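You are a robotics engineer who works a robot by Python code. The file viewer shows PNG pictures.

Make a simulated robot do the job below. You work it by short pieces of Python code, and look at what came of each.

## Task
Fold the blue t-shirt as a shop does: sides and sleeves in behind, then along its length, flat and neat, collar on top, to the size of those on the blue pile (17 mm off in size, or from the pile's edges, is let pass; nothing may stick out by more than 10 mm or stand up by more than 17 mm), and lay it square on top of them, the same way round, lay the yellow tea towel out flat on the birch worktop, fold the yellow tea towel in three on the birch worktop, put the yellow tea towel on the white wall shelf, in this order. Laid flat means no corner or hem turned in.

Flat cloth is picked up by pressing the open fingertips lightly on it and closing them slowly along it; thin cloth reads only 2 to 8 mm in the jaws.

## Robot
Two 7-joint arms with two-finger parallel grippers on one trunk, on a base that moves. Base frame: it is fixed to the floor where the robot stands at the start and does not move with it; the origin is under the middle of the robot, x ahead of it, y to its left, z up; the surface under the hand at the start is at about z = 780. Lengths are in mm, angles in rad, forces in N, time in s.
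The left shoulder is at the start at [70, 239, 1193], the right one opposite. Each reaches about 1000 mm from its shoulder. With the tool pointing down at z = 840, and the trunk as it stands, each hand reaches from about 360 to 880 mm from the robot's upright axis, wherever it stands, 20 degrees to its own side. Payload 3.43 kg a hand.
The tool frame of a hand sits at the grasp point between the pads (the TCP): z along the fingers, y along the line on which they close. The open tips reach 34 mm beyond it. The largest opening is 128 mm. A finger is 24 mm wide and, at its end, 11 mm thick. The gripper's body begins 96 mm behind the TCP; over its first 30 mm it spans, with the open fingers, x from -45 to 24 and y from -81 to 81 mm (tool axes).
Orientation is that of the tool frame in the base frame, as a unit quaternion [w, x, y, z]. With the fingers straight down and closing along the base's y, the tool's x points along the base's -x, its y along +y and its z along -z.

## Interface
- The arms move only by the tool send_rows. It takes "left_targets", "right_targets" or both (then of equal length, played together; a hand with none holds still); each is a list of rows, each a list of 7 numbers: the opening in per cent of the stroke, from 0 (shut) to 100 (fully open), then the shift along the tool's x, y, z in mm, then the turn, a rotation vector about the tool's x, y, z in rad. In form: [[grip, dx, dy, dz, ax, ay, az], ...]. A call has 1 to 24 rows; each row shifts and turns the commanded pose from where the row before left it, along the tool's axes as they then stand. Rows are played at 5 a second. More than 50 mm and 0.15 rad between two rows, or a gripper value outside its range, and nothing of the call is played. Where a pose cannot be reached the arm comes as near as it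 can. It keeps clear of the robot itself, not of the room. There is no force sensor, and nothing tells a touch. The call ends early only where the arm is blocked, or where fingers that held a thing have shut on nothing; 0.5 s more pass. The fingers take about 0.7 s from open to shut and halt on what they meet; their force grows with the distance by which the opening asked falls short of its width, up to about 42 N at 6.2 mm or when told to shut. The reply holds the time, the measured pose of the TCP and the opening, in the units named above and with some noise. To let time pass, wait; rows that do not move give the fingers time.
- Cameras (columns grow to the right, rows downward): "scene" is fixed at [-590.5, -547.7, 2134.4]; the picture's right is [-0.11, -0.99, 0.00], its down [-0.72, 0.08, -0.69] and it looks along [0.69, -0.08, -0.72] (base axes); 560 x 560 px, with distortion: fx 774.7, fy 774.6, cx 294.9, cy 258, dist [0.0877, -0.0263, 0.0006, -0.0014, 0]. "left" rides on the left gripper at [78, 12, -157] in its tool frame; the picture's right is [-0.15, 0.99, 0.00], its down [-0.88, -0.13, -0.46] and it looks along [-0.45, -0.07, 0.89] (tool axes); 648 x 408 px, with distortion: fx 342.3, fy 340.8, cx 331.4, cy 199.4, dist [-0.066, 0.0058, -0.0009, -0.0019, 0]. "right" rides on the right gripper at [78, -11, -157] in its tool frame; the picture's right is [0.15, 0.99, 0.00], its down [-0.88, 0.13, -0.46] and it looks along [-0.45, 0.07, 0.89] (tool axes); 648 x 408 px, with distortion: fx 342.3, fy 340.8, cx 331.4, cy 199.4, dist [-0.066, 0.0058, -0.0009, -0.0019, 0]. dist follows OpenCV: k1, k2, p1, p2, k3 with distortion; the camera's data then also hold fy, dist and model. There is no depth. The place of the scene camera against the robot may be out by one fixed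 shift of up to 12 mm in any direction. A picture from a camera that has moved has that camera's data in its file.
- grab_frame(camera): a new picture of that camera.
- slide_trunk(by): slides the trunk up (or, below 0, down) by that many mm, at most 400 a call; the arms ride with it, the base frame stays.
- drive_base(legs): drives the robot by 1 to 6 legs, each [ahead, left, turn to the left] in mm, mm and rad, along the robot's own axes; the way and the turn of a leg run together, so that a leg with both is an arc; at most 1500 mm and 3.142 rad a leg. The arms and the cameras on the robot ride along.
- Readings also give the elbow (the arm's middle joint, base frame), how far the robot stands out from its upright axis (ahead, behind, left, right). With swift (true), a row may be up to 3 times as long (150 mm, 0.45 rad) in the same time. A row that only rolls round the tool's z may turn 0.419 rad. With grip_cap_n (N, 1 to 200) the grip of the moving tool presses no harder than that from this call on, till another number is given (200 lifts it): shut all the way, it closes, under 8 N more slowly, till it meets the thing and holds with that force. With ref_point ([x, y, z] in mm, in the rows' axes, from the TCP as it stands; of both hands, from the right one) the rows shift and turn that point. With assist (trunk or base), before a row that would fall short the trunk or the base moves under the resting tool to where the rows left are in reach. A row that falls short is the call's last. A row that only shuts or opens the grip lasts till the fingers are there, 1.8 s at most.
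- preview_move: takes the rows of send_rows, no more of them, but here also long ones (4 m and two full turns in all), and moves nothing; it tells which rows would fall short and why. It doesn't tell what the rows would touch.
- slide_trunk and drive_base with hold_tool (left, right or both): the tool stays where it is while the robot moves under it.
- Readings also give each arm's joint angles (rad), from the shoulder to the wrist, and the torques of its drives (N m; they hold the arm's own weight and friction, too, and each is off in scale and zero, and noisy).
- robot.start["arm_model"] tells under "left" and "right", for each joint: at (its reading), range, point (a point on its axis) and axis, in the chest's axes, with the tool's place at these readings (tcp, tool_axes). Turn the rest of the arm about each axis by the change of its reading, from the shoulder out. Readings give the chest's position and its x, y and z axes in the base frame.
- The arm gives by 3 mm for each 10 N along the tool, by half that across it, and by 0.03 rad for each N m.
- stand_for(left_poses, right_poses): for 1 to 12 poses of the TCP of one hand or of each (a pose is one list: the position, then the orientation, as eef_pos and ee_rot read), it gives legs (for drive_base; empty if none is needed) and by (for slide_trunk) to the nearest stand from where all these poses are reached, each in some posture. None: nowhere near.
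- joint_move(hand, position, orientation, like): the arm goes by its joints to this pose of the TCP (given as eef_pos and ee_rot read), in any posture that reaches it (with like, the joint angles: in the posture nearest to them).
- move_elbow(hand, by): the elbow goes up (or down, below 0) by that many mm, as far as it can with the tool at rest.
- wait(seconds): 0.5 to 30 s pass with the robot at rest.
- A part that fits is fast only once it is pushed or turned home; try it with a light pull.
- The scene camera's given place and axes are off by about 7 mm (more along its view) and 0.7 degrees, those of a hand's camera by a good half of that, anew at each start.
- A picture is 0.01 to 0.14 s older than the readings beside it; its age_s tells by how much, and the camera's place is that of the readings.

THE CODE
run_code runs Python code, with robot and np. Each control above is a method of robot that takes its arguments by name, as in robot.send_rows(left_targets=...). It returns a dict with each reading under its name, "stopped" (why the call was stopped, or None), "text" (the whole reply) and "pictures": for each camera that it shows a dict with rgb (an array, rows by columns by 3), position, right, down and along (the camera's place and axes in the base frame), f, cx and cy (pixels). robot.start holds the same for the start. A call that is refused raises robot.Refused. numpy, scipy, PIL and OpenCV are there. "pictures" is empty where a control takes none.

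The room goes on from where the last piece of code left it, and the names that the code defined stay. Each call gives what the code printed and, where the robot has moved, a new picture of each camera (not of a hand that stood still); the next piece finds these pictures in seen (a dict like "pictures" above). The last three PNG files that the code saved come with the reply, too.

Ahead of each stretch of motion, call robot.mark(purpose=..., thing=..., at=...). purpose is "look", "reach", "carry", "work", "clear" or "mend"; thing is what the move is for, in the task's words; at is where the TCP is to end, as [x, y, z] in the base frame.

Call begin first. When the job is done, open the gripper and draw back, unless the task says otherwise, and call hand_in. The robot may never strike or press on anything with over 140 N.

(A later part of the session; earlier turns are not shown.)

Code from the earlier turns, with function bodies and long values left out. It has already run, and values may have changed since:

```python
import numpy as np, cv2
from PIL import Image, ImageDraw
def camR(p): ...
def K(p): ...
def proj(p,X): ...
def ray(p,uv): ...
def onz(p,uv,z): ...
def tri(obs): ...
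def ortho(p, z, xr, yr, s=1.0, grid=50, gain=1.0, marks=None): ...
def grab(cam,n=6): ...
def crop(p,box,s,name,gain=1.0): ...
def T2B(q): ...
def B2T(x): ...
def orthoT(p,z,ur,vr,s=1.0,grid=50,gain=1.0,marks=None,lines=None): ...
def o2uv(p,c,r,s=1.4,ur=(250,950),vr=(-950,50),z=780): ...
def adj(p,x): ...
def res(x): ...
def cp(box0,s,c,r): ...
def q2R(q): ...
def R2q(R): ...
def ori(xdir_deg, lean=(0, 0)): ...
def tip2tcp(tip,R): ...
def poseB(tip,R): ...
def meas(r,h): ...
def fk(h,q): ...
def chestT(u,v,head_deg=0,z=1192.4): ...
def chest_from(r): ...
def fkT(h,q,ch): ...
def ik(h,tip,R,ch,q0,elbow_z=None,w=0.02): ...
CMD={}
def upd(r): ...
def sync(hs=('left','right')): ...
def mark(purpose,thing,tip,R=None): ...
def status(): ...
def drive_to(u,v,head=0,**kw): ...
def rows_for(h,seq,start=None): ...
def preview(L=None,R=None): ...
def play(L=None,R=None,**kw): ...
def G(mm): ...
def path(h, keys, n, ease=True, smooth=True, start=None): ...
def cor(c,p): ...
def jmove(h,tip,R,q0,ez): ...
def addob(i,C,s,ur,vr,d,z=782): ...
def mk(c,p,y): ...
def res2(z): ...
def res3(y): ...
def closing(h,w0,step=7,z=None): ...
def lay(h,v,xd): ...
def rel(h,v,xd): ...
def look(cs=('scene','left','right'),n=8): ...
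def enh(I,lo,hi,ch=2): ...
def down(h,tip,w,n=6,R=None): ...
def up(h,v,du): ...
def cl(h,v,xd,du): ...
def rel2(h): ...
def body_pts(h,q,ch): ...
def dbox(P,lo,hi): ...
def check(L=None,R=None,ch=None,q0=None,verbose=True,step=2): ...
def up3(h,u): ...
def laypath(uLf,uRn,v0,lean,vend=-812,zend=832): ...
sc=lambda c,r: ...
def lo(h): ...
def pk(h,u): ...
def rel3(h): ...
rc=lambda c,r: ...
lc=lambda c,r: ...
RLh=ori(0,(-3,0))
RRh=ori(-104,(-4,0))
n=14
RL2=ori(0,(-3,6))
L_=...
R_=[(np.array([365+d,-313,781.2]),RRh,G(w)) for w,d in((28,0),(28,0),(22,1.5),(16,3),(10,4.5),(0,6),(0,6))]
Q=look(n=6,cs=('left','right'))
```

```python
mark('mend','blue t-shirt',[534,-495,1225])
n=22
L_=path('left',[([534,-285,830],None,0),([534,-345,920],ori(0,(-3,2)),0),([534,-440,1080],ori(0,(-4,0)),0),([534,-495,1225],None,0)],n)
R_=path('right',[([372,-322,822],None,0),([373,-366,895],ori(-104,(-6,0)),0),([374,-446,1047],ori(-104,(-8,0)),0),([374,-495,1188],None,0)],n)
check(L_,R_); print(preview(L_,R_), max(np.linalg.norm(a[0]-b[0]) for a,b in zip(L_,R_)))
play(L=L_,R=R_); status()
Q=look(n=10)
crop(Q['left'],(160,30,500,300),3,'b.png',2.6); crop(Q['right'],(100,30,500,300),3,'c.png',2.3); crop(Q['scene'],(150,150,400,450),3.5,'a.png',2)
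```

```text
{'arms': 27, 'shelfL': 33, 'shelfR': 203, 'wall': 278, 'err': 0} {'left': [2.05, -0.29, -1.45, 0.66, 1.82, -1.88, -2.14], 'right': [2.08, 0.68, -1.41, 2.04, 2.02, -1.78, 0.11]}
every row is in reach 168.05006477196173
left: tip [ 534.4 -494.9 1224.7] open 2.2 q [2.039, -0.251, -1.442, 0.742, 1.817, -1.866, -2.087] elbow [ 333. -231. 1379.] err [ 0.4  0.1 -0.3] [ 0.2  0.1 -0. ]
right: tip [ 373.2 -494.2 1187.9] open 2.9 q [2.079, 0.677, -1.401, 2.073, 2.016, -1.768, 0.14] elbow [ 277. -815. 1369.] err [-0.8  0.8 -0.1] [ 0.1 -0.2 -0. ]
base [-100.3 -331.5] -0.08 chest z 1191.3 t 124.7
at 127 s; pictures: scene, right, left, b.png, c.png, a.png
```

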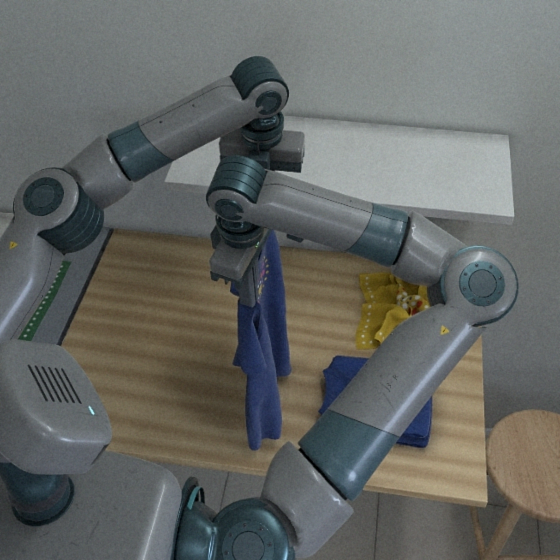

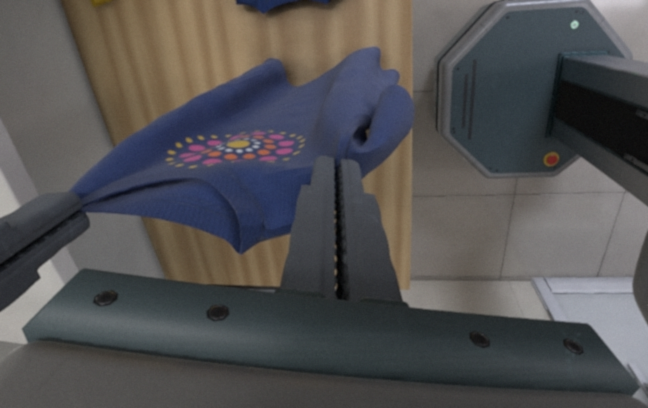

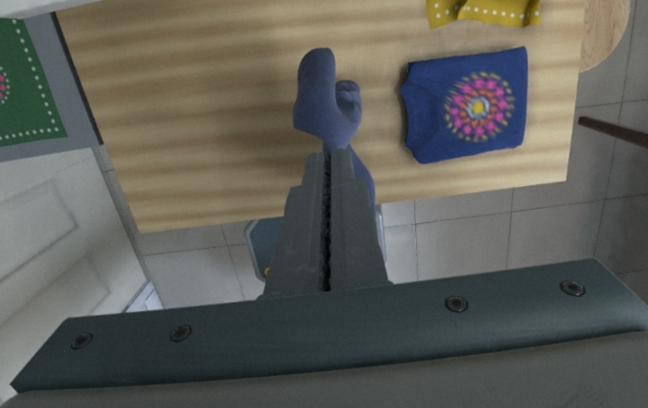

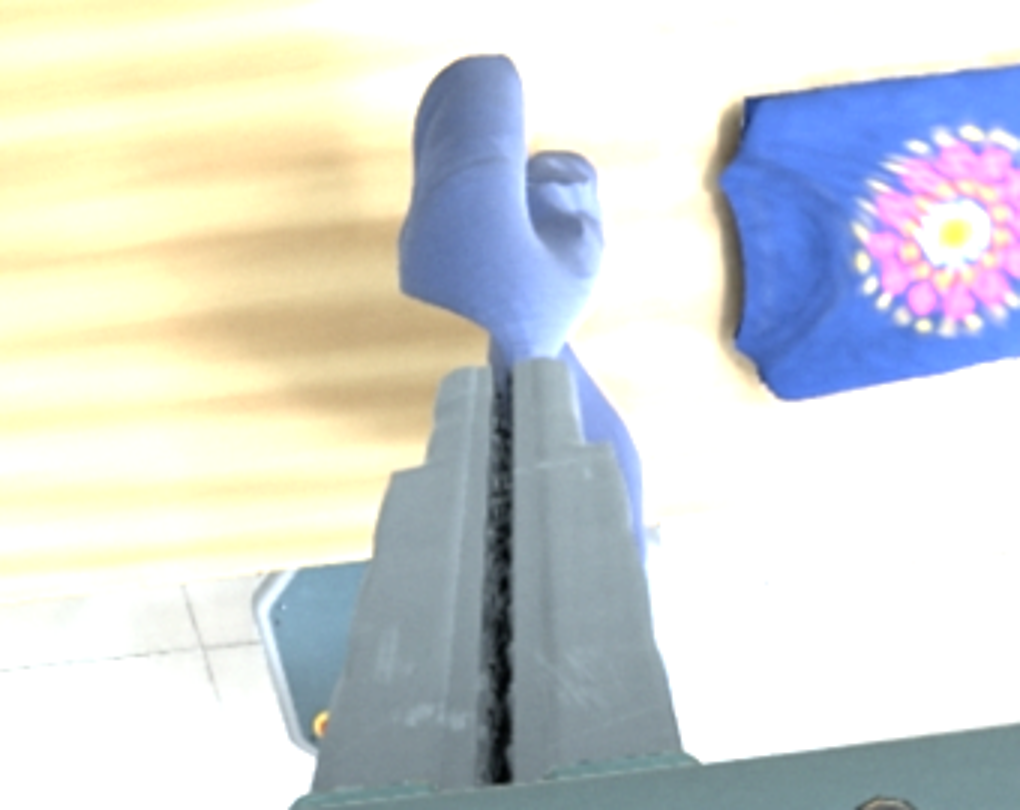

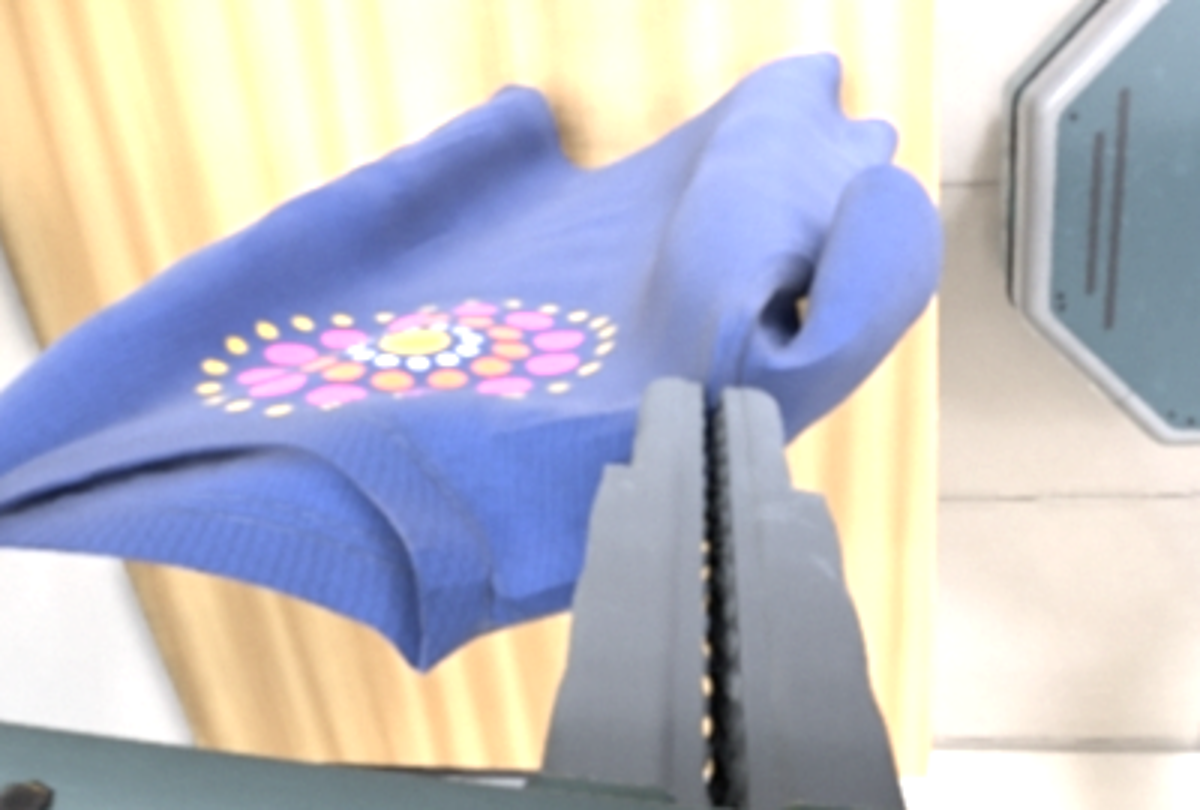

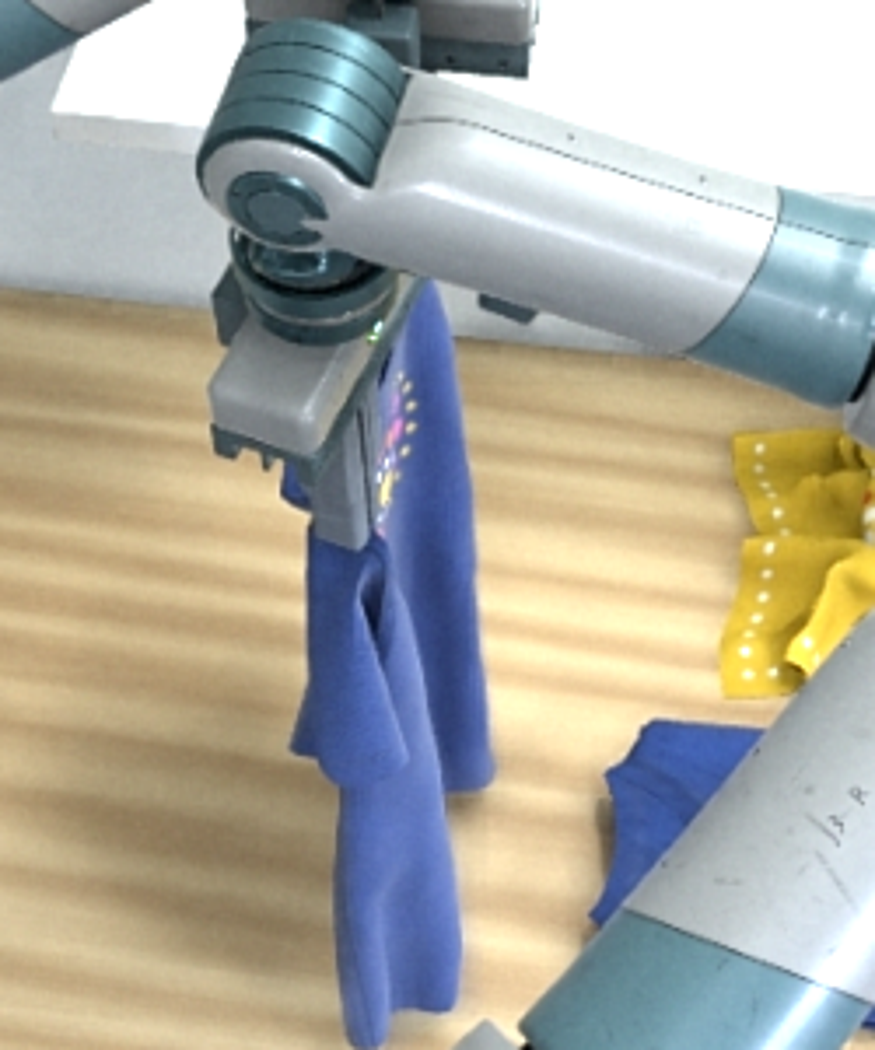

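```python
mark('mend','blue t-shirt',[556,-78,797])
n=24
L_=path('left',[([534,-478,1196],None,0),([534,-425,1165],None,0),([536,-260,1000],ori(0,(-4,3)),0),([550,-125,855],ori(0,(-2,8)),0),([558,-76,798],ori(0,(0,12)),0)],n)
R_=path('right',[([374,-478,1159],None,0),([374,-425,1128],None,0),([375,-262,965],ori(-100,(-8,0)),0),([389,-150,835],ori(-95,(-6,0)),0),([396,-116,792],ori(-92,(-5,0)),0)],n)
check(L_,R_); print(preview(L_,R_), max(np.linalg.norm(a[0]-b[0]) for a,b in zip(L_,R_)))
play(L=L_,R=R_); status()
Q=look(n=10)
orthoT(Q['scene'],785,(280,760),(-620,-20),2,gain=1.8).save('a.png')
```

```text
{'arms': 35, 'shelfL': 47, 'shelfR': 199, 'wall': 243, 'err': 0} {'left': [1.37, 0.77, -1.59, 1.51, 1.59, -1.26, -2.43], 'right': [1.48, -0.23, -1.84, 1.44, 1.42, -1.33, 0.18]}
every row is in reach 166.9730517179343
left: tip [557.5 -75.  797.8] open 2.2 q [1.375, 0.78, -1.593, 1.536, 1.587, -1.264, -2.405] elbow [ 293.  185. 1126.] err [-0.5  1.  -0.2] [0.2 0.1 0.3]
right: tip [ 396.2 -115.1  792. ] open 2.9 q [1.501, -0.234, -1.845, 1.459, 1.435, -1.325, 0.201] elbow [ 379. -442. 1153.] err [0.2 0.9 0. ] [-0.3 -0.2 -0.3]
base [-100.3 -331.5] -0.08 chest z 1189.5 t 133.2
at 133 s; pictures: scene, right, left, a.png
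```

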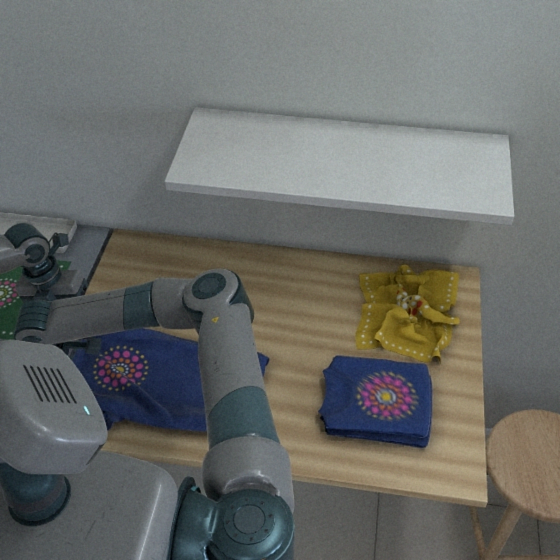

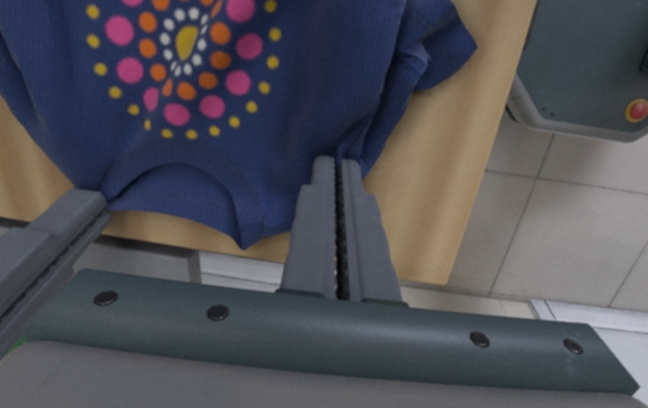

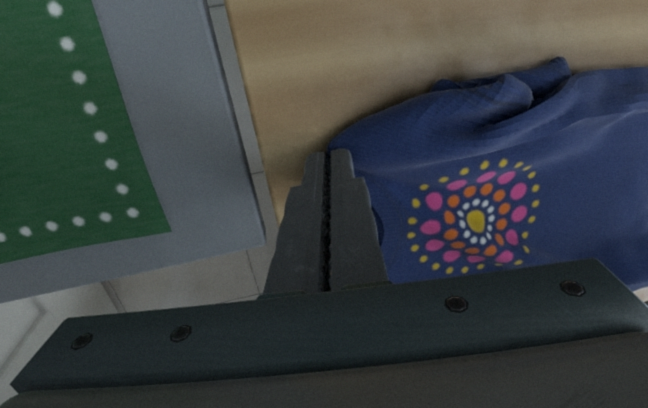

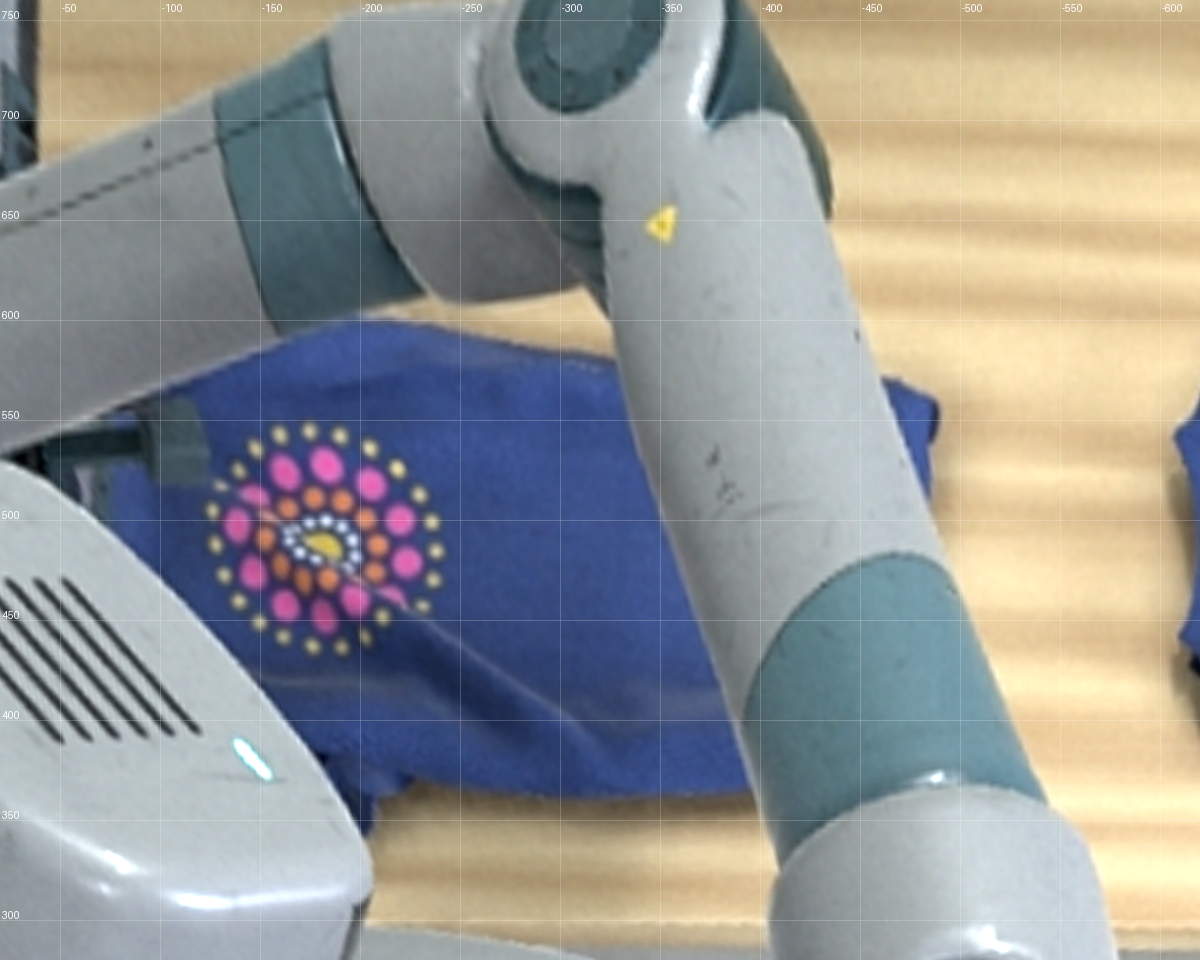

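```python
tl,Rl_=CMD['left']; tr,Rr_=CMD['right']
play(L=[(tl+[0,0,1],Rl_,G(16)),(tl+[0,1,5],Rl_,G(28)),(tl+[0,3,22],Rl_,G(32))],R=[(tr+[0,0,1],Rr_,G(16)),(tr+[0,0,5],Rr_,G(28)),(tr+[-1,0,24],Rr_,G(32))])
mark('mend','blue t-shirt',[410,-100,783])
n=16
L_=path('left',[([552,-75,870],ori(5,(0,6)),G(40)),([480,-95,915],ori(70,(0,0)),G(44)),([440,-105,915],ori(90),G(44))],n)
R_=path('right',[([396,-160,880],ori(-92,(-3,0)),G(40)),([420,-400,915],ori(-90),G(44)),([430,-470,915],ori(-90),G(44))],n)
check(L_,R_); play(L=L_,R=R_); status()
Q=look(n=12)
orthoT(Q['scene'],785,(280,700),(-560,-20),2.4,gain=1.9).save('a.png')
I=Image.new('RGB',(1500,1050))
I.paste(orthoT(Q['left'],787,(280,700),(-320,-20),2.5,gain=2.1),(0,0)); I.paste(orthoT(Q['right'],787,(280,700),(-560,-260),2.5,gain=1.9),(750,0)); I.save('b.png')
```

```text
{'arms': 36, 'shelfL': 165, 'shelfR': 149, 'wall': 245, 'err': 0} {'left': [1.6, 0.81, -1.61, 2.02, 1.57, -1.54, -0.36], 'right': [1.69, 0.62, -1.74, 2.02, 1.61, -1.44, -0.18]}
left: tip [ 440.3 -105.2  915.5] open 43.2 q [1.604, 0.819, -1.625, 2.033, 1.573, -1.534, -0.354] elbow [ 287.  197. 1201.] err [ 0.3 -0.2  0.5] [0.2 0.  0.2]
right: tip [ 430.8 -469.3  915.2] open 44.2 q [1.689, 0.618, -1.737, 2.032, 1.607, -1.438, -0.169] elbow [ 336. -794. 1230.] err [0.8 0.7 0.2] [ 0.  -0.2  0.2]
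base [-100.3 -331.5] -0.08 chest z 1191.5 t 139.3
at 139 s; pictures: scene, right, left, a.png, b.png
```

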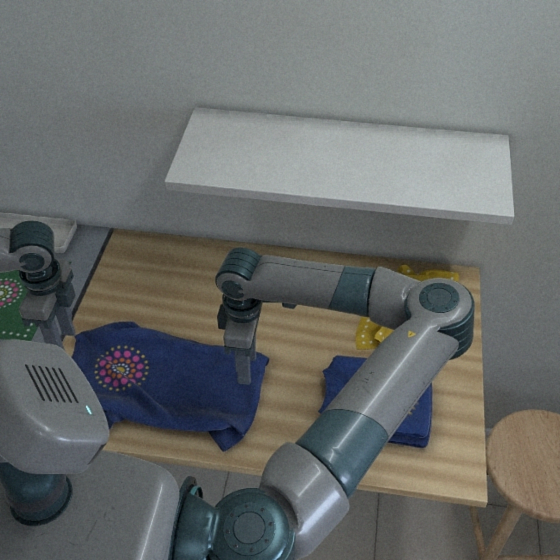

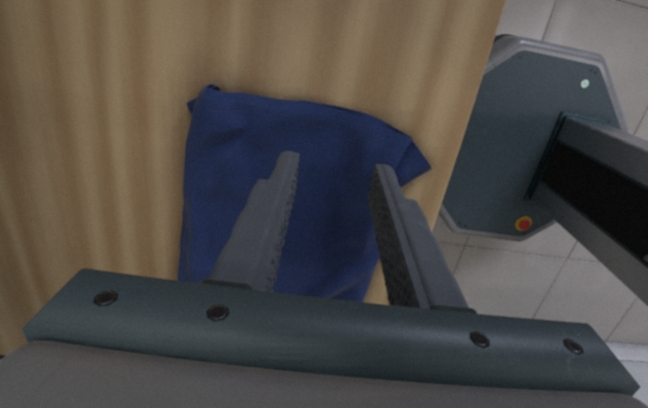

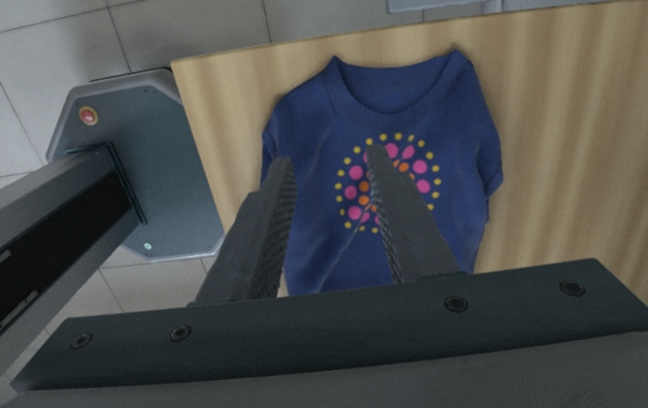

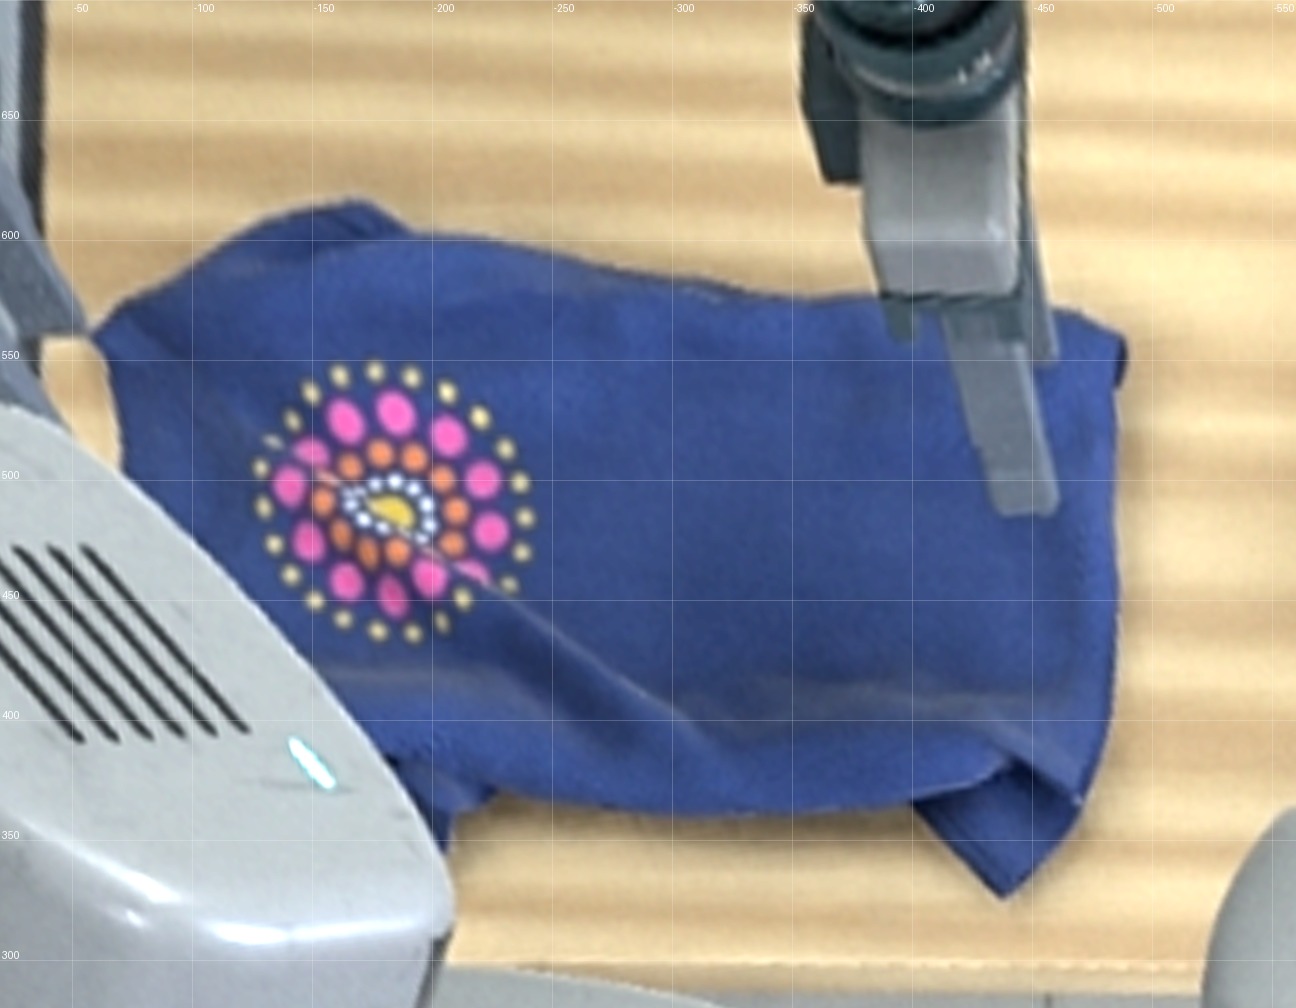

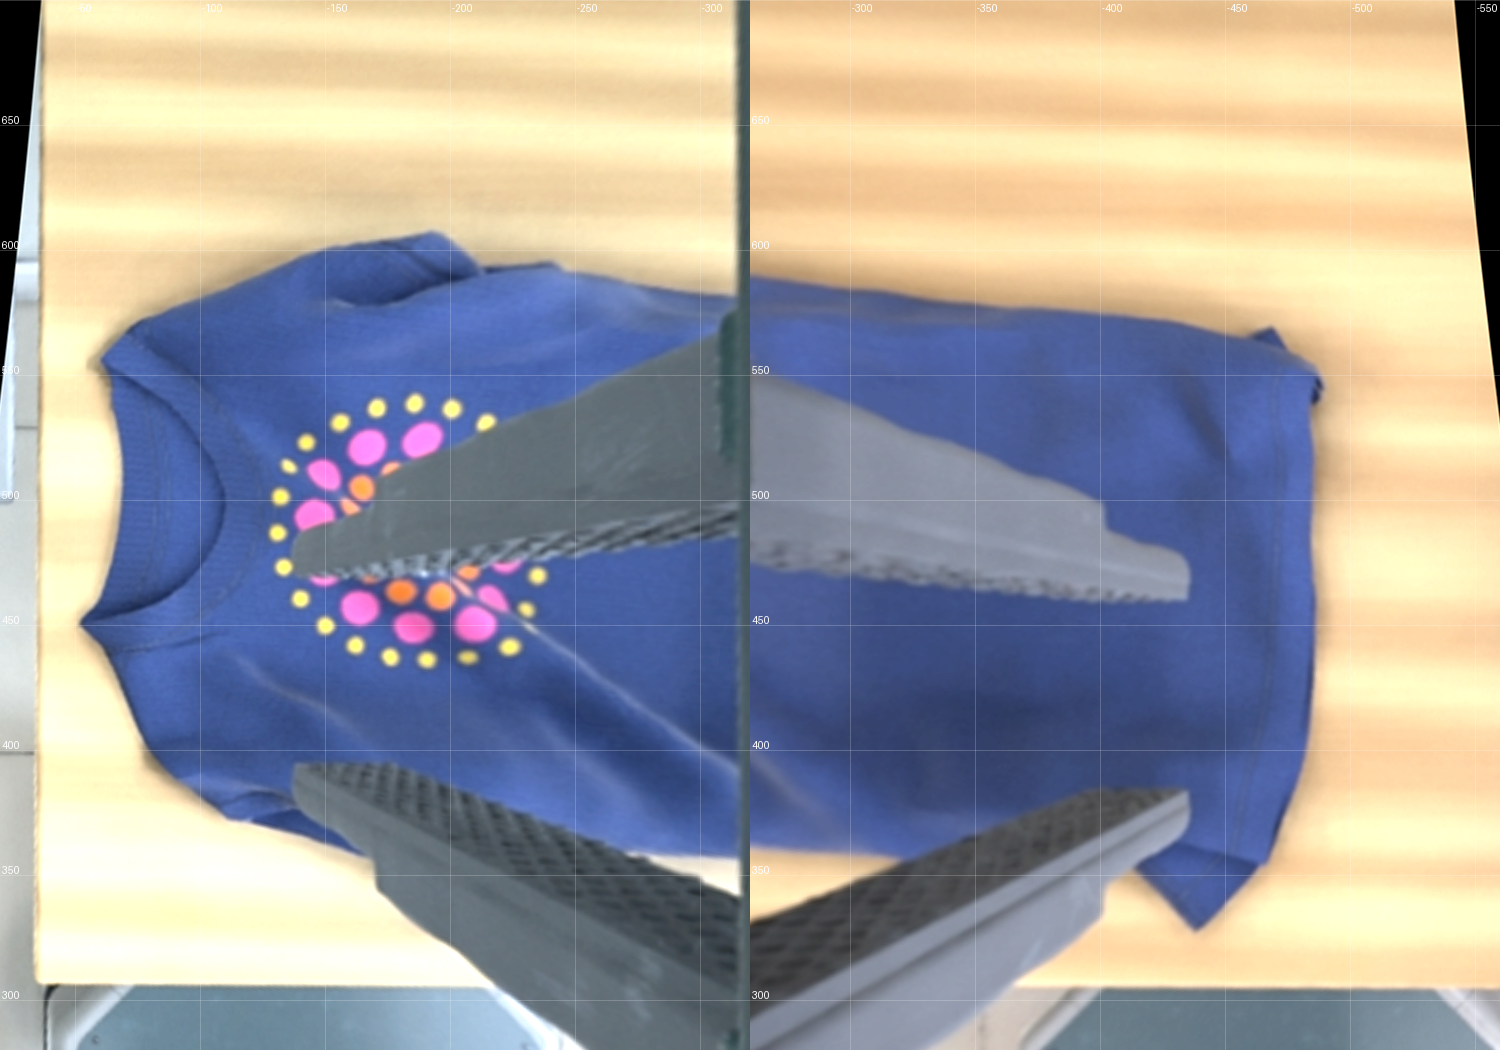

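```python
crop(Q['left'],(240,40,400,200),7,'b.png',3.0); crop(Q['right'],(320,85,450,205),8,'c.png',2.6); crop(Q['scene'],(190,390,275,455),12,'a.png',2.4)
```

```text
at 139 s; pictures: b.png, c.png, a.png
```

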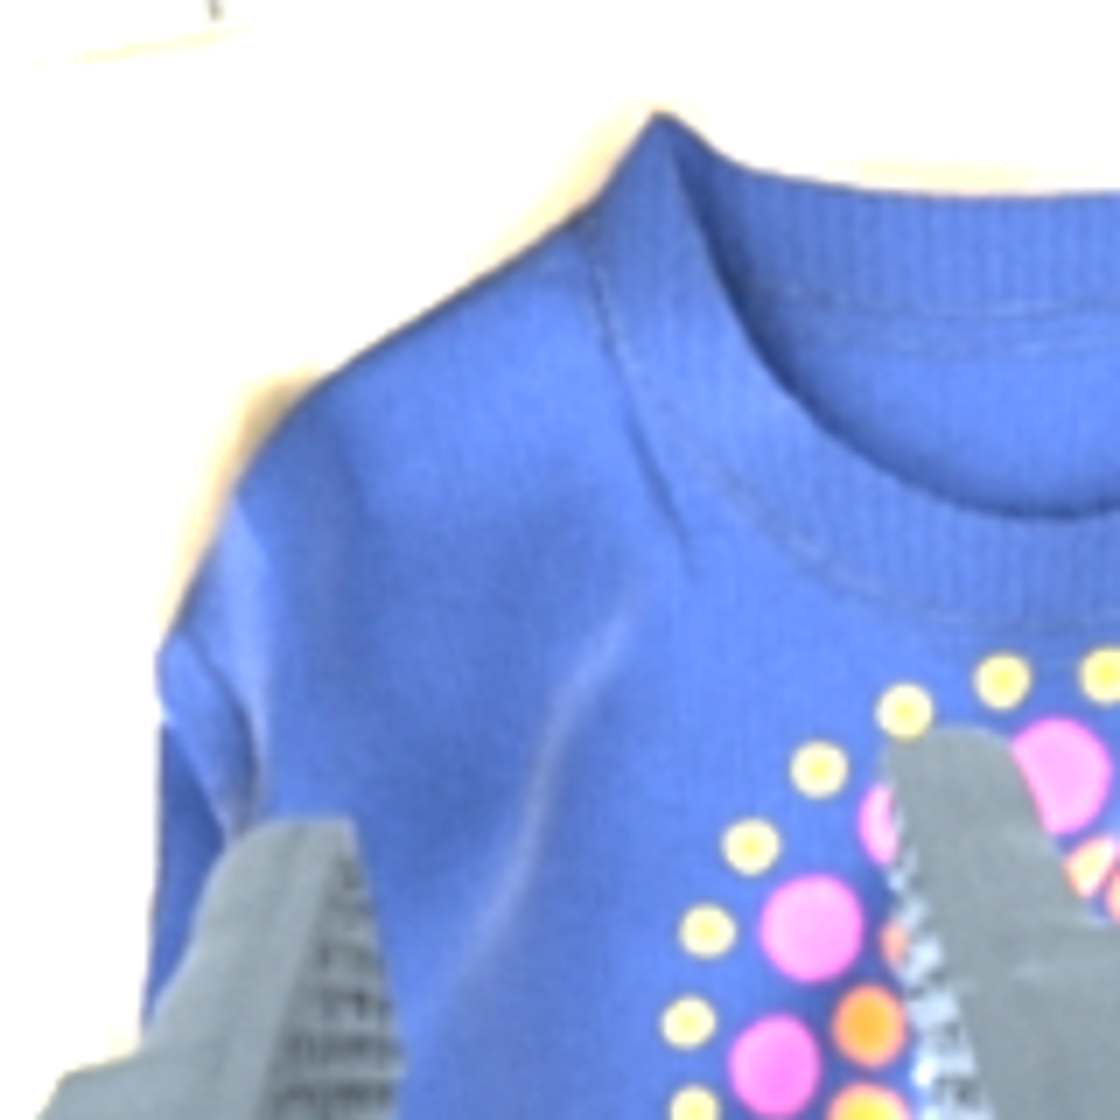

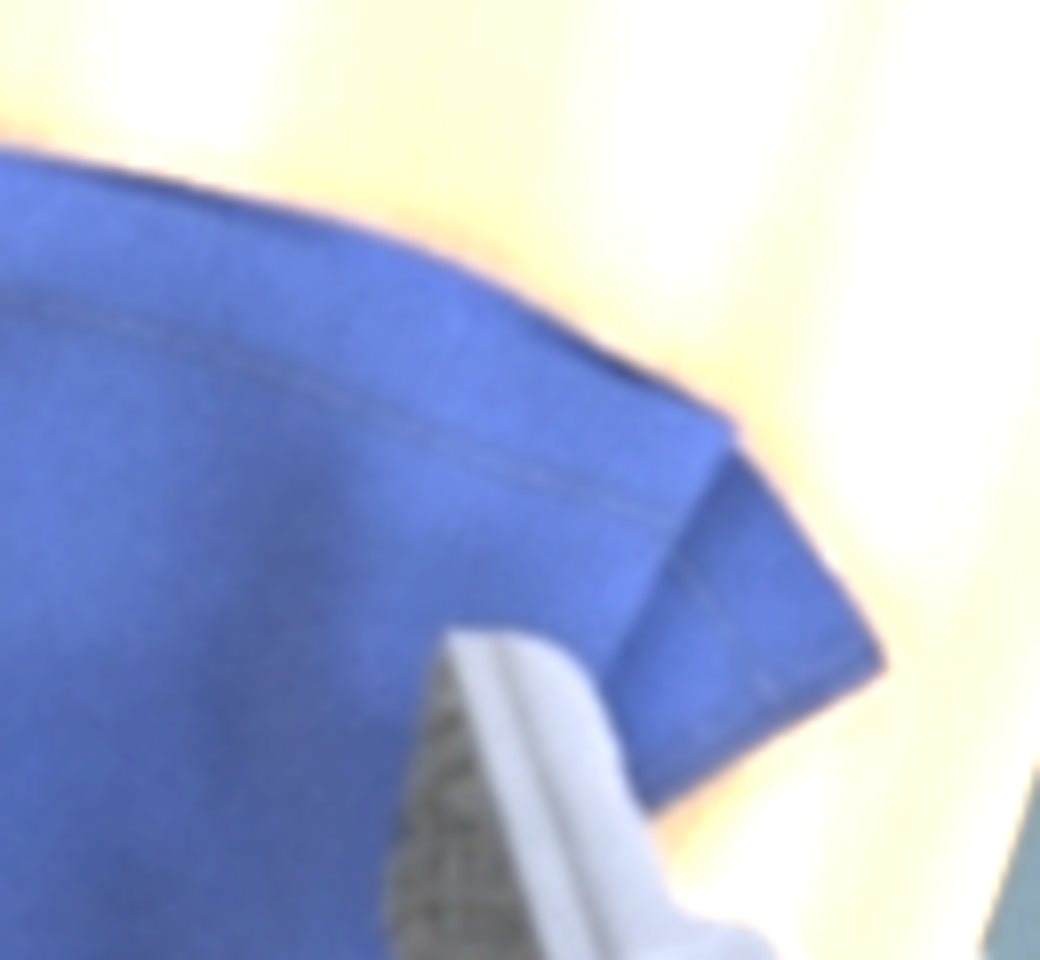

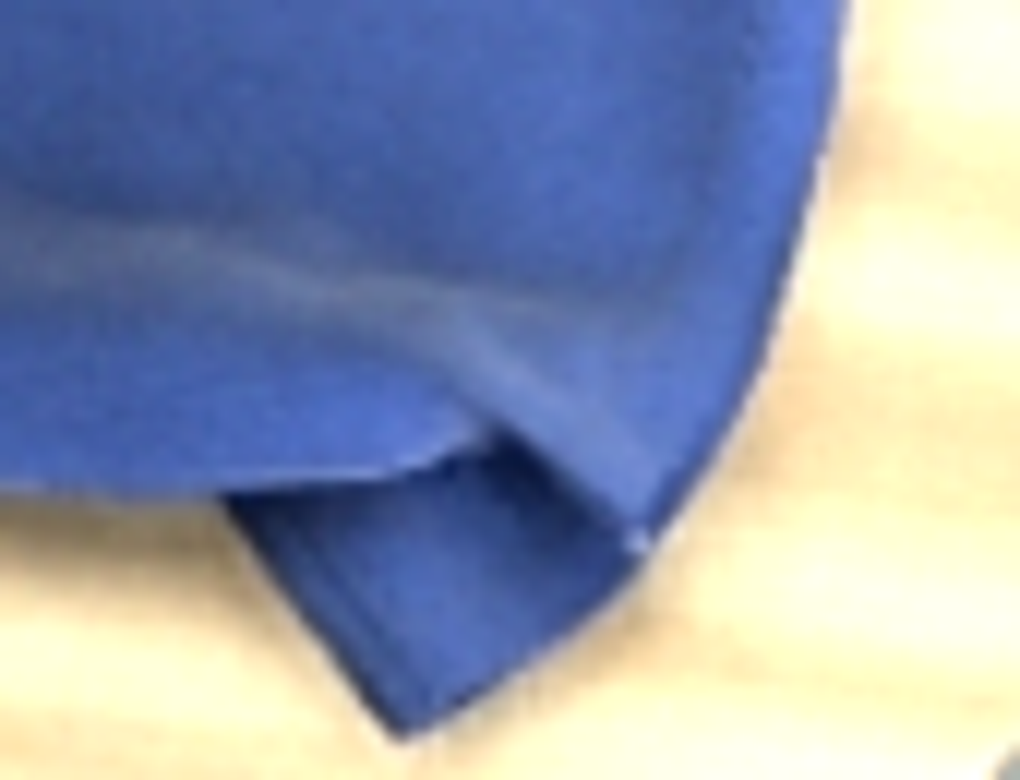

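```python
mark('mend','blue t-shirt',[417,-93,783])
n=9
L_=path('left',[([417,-93,822],ori(88),G(34)),([417,-93,795],ori(88),G(34))],n)+[(np.array([417,-93,zz]),ori(88),G(34)) for zz in(788,783,780)]
R_=path('right',[([341,-441,830],ori(-132),0),([341,-441,796],ori(-132),0)],n)+[(np.array([341,-441,zz]),ori(-132),0) for zz in(788,783.5,781)]
play(L=L_,R=R_); status()
play(L=closing('left',34,8))
mark('mend','blue t-shirt',[325,-484,783])
play(R=path('right',[([325,-484,781],ori(-90),0)],8)); status()
Q=look(n=8)
orthoT(Q['scene'],785,(280,700),(-560,-20),2.4,gain=1.9).save('a.png')
I=Image.new('RGB',(1500,750))
I.paste(orthoT(Q['left'],785,(280,580),(-320,-20),2.5,gain=2.1),(0,0)); I.paste(orthoT(Q['right'],785,(280,580),(-560,-260),2.5,gain=1.9),(750,0)); I.save('b.png')
```

```text
left: tip [416.5 -93.3 782.8] open 34.2 q [1.396, 0.841, -1.738, 2.042, 1.321, -1.361, -0.363] elbow [ 275.  205. 1133.] err [-0.5 -0.3  2.8] [ 0.1 -0.1  0.2]
right: tip [ 341.5 -440.3  783. ] open 0.0 q [1.468, 0.539, -1.88, 2.201, 1.274, -1.342, 0.869] elbow [ 351. -765. 1142.] err [0.5 0.7 2. ] [-0.5 -0.1  0.2]
base [-100.3 -331.5] -0.08 chest z 1191.6 t 142.0
left: tip [416.5 -93.8 782.7] open 3.7 q [1.395, 0.841, -1.737, 2.037, 1.326, -1.36, -0.374] elbow [ 275.  205. 1132.] err [-0.5 -0.8  2.7] [-0.1  0.1  0. ]
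right: tip [ 325.8 -482.5  782.9] open 0.0 q [1.532, 0.639, -1.986, 2.283, 1.243, -1.262, 0.133] elbow [ 332. -803. 1166.] err [0.8 1.5 1.9] [ 0.2 -0.1 -0. ]
base [-100.3 -331.5] -0.08 chest z 1191.9 t 146.1
at 146 s; pictures: scene, right, left, a.png, b.png
```

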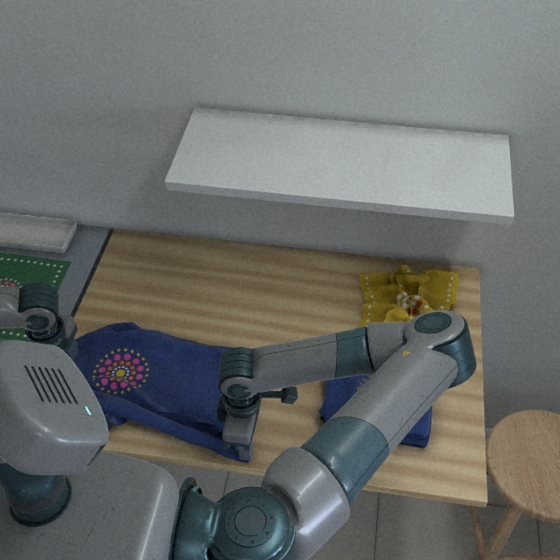

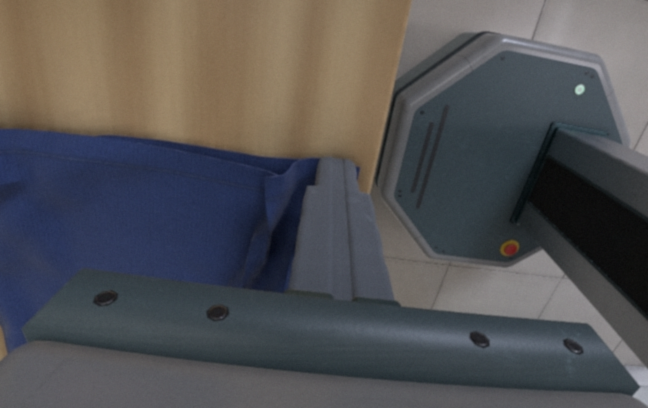

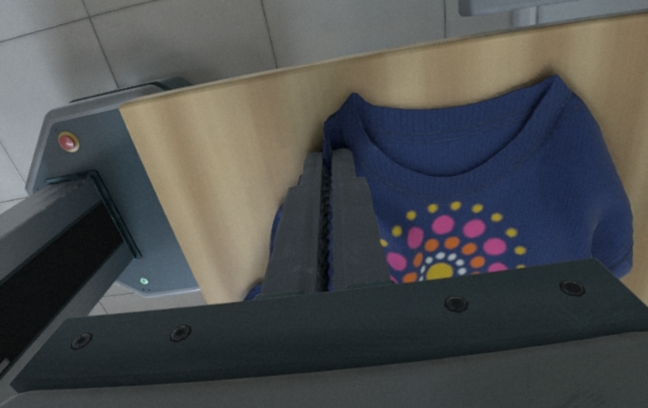

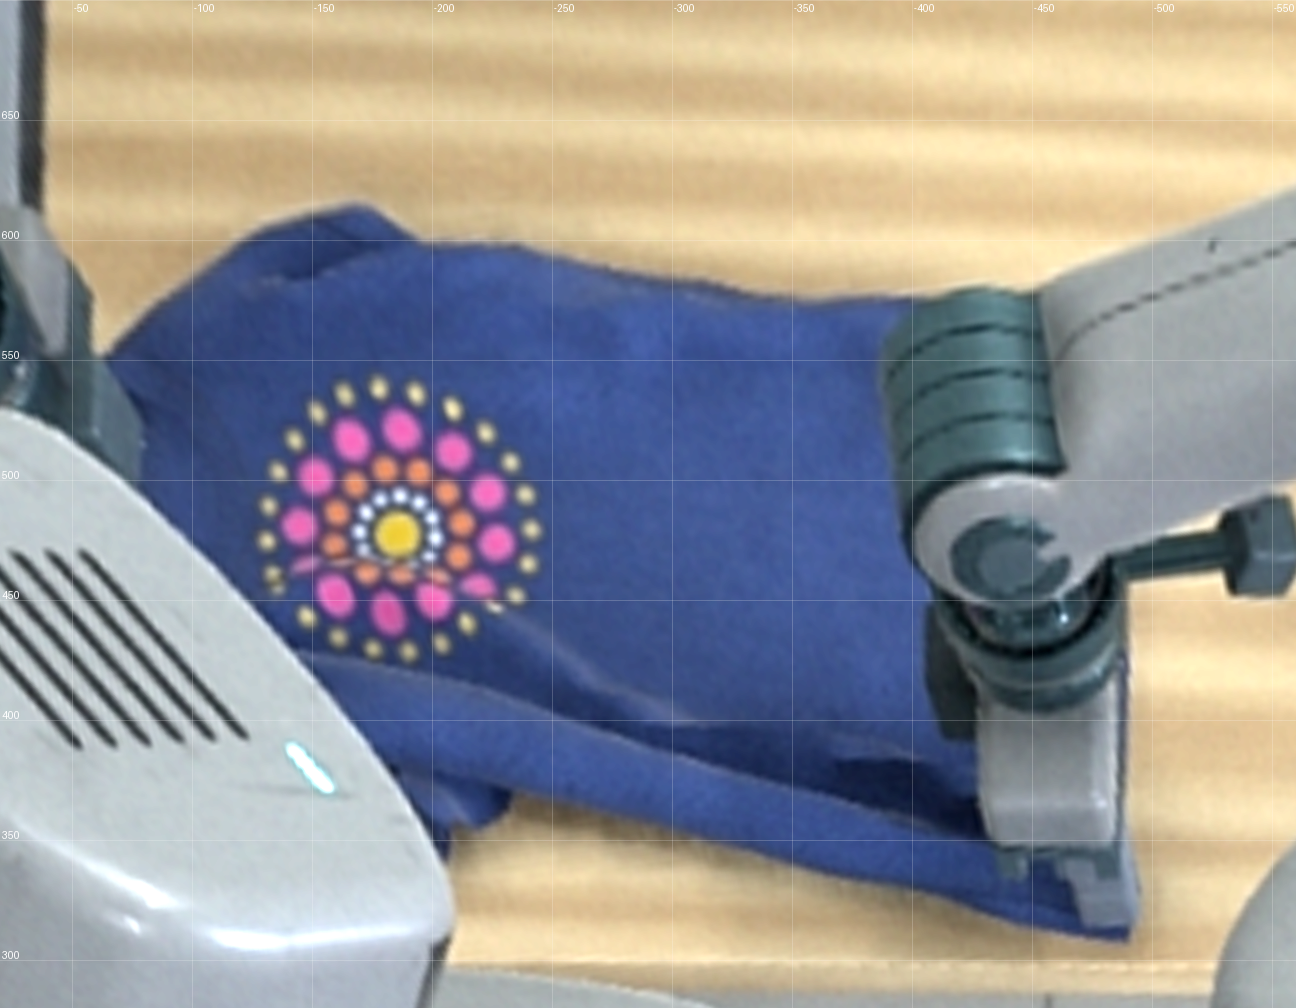

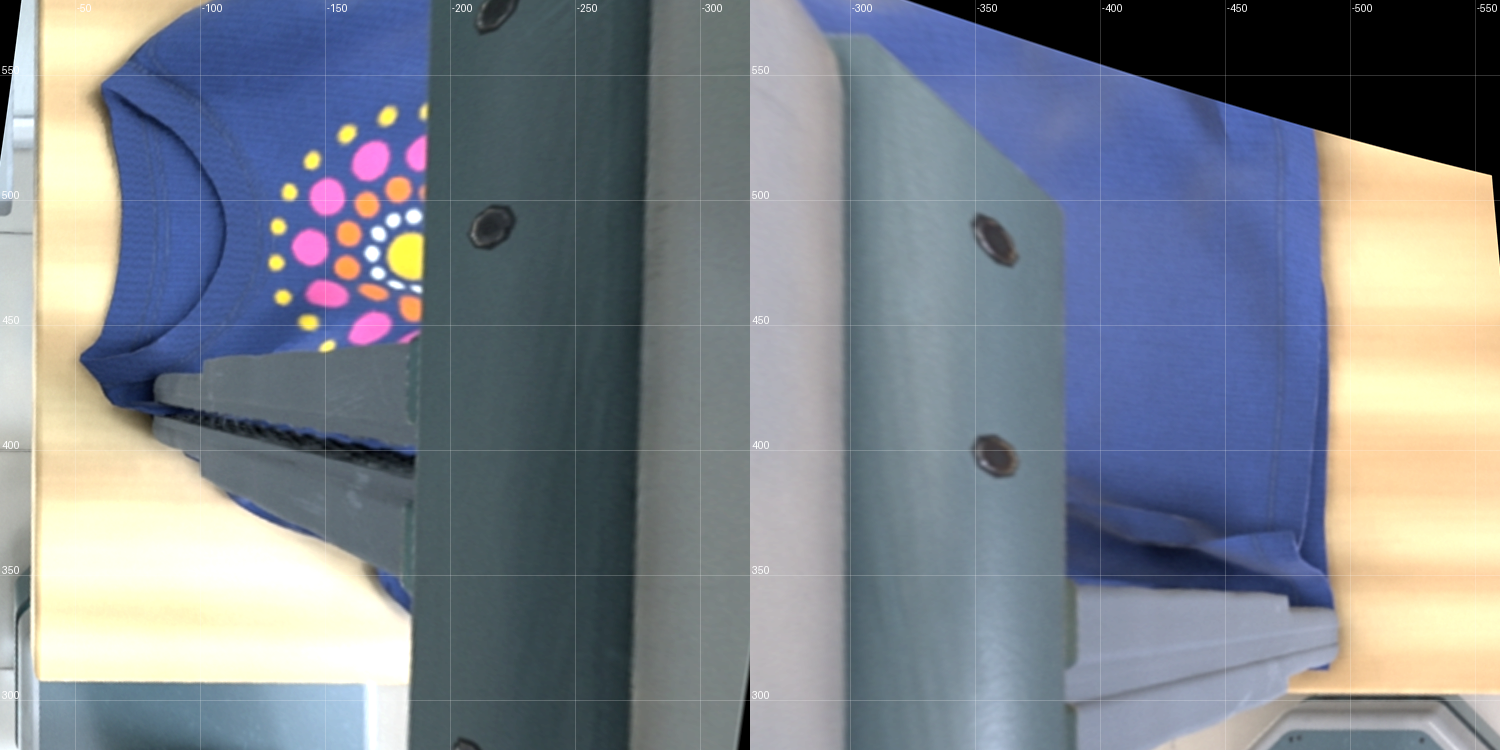

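```python
mark('mend','blue t-shirt',[380,-474,783])
Rh=ori(-95)
R_=path('right',[([330,-483,815],None,G(20)),([362,-477,832],Rh,G(60)),([379,-474,812],Rh,G(66)),([379,-474,796],Rh,G(66))],8)+[(np.array([379,-474,zz]),Rh,G(66)) for zz in(788,783,780.3)]
play(R=R_); status()
Q=look(n=6,cs=('right',)); orthoT(Q['right'],785,(280,580),(-560,-360),3,gain=1.9).save('a.png')
```

```text
left: tip [416.5 -93.8 782.7] open 3.7 q [1.393, 0.84, -1.738, 2.037, 1.323, -1.358, -0.374] elbow [ 275.  205. 1133.] err [-0.5 -0.8  2.7] [-0.1  0.1  0. ]
right: tip [ 379.6 -473.6  783. ] open 65.0 q [1.543, 0.6, -1.957, 2.117, 1.326, -1.244, 0.079] elbow [ 340. -789. 1170.] err [0.6 0.4 2.7] [-0.1 -0.2  0.1]
base [-100.3 -331.5] -0.08 chest z 1192.9 t 148.7
at 149 s; pictures: scene, right, a.png
```

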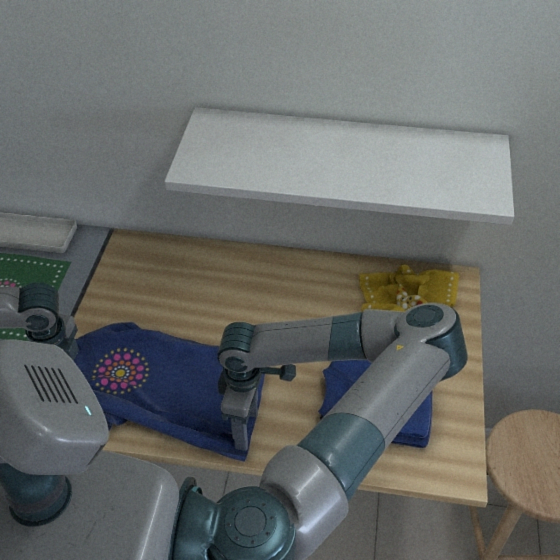

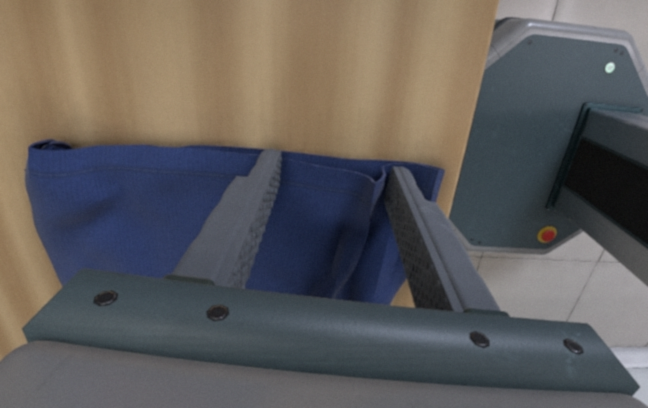

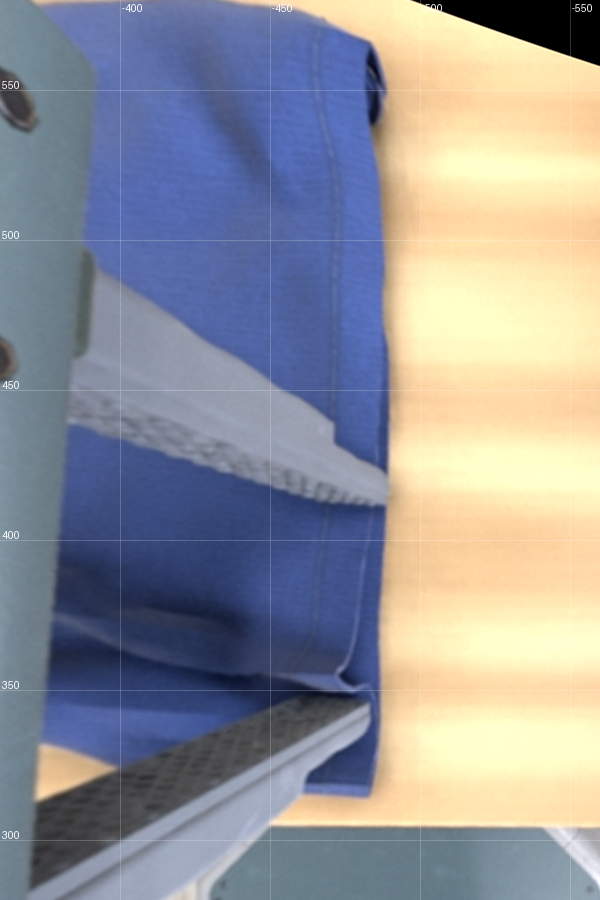

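```python
play(R=closing('right',65,10)); status()
n=24
Lu=path('left',[([425,-95,850],ori(90,(-3,0)),0),([510,-118,1020],ori(90,(-25,0)),0),([590,-135,1118],ori(90,(-42,0)),0),([705,-143,1130],ori(90,(-50,0)),0)],n)
Ru=path('right',[([392,-480,838],ori(-93,(-4,0)),0),([490,-506,995],ori(-90,(-28,0)),0),([570,-521,1070],ori(-90,(-48,0)),0),([655,-524,1072],ori(-90,(-54,0)),0)],n)
def span(L,R,dl,dr): return np.array([np.linalg.norm((a[0]-a[1][:,2]*dl)-(b[0]-b[1][:,2]*dr)) for a,b in zip(L,R)])
def fixspan(L,R,dl,dr,target):
    out=[]
    for a,b,t in zip(L,R,target):
        pa=a[0]-a[1][:,2]*dl; pb=b[0]-b[1][:,2]*dr; d=pb-pa; v=-np.sqrt(t*t-d[0]**2-d[2]**2)
        out.append((b[0]+[0,v-d[1],0],b[1],b[2]))
    return out
s0=span([(*CMD['left'],0)],[(*CMD['right'],0)],10,25)[0]; print(s0)
Ru=fixspan(Lu,Ru,10,25,np.minimum(s0+np.arange(1,n+1)*1.0,390))
print(span(Lu,Ru,10,25).round()); q=check(Lu,Ru,step=1); print(preview(Lu,Ru))
```

```text
left: tip [416.5 -93.8 782.7] open 3.7 q [1.393, 0.84, -1.738, 2.037, 1.325, -1.358, -0.374] elbow [ 275.  205. 1133.] err [-0.5 -0.8  2.7] [-0.1  0.1  0. ]
right: tip [ 380.1 -473.1  783. ] open 5.4 q [1.541, 0.6, -1.955, 2.117, 1.326, -1.244, 0.08] elbow [ 340. -789. 1170.] err [1.1 0.9 2.7] [-0.1 -0.2  0. ]
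base [-100.3 -331.5] -0.08 chest z 1192.8 t 160.9
383.1958898526966
[384. 385. 386. 387. 388. 389. 390. 390. 390. 390. 390. 390. 390. 390. 390. 390. 390. 390. 390. 390. 390. 390. 390. 390.]
{'arms': 280, 'shelfL': 117, 'shelfR': 49, 'wall': 197, 'err': 0} {'left': [1.76, 0.65, -1.55, 1.76, 0.95, -1.3, -0.38], 'right': [1.86, 0.72, -1.85, 2.02, 0.77, -1.21, -0.05]}
every row is in reach
at 161 s; pictures: scene, right
```

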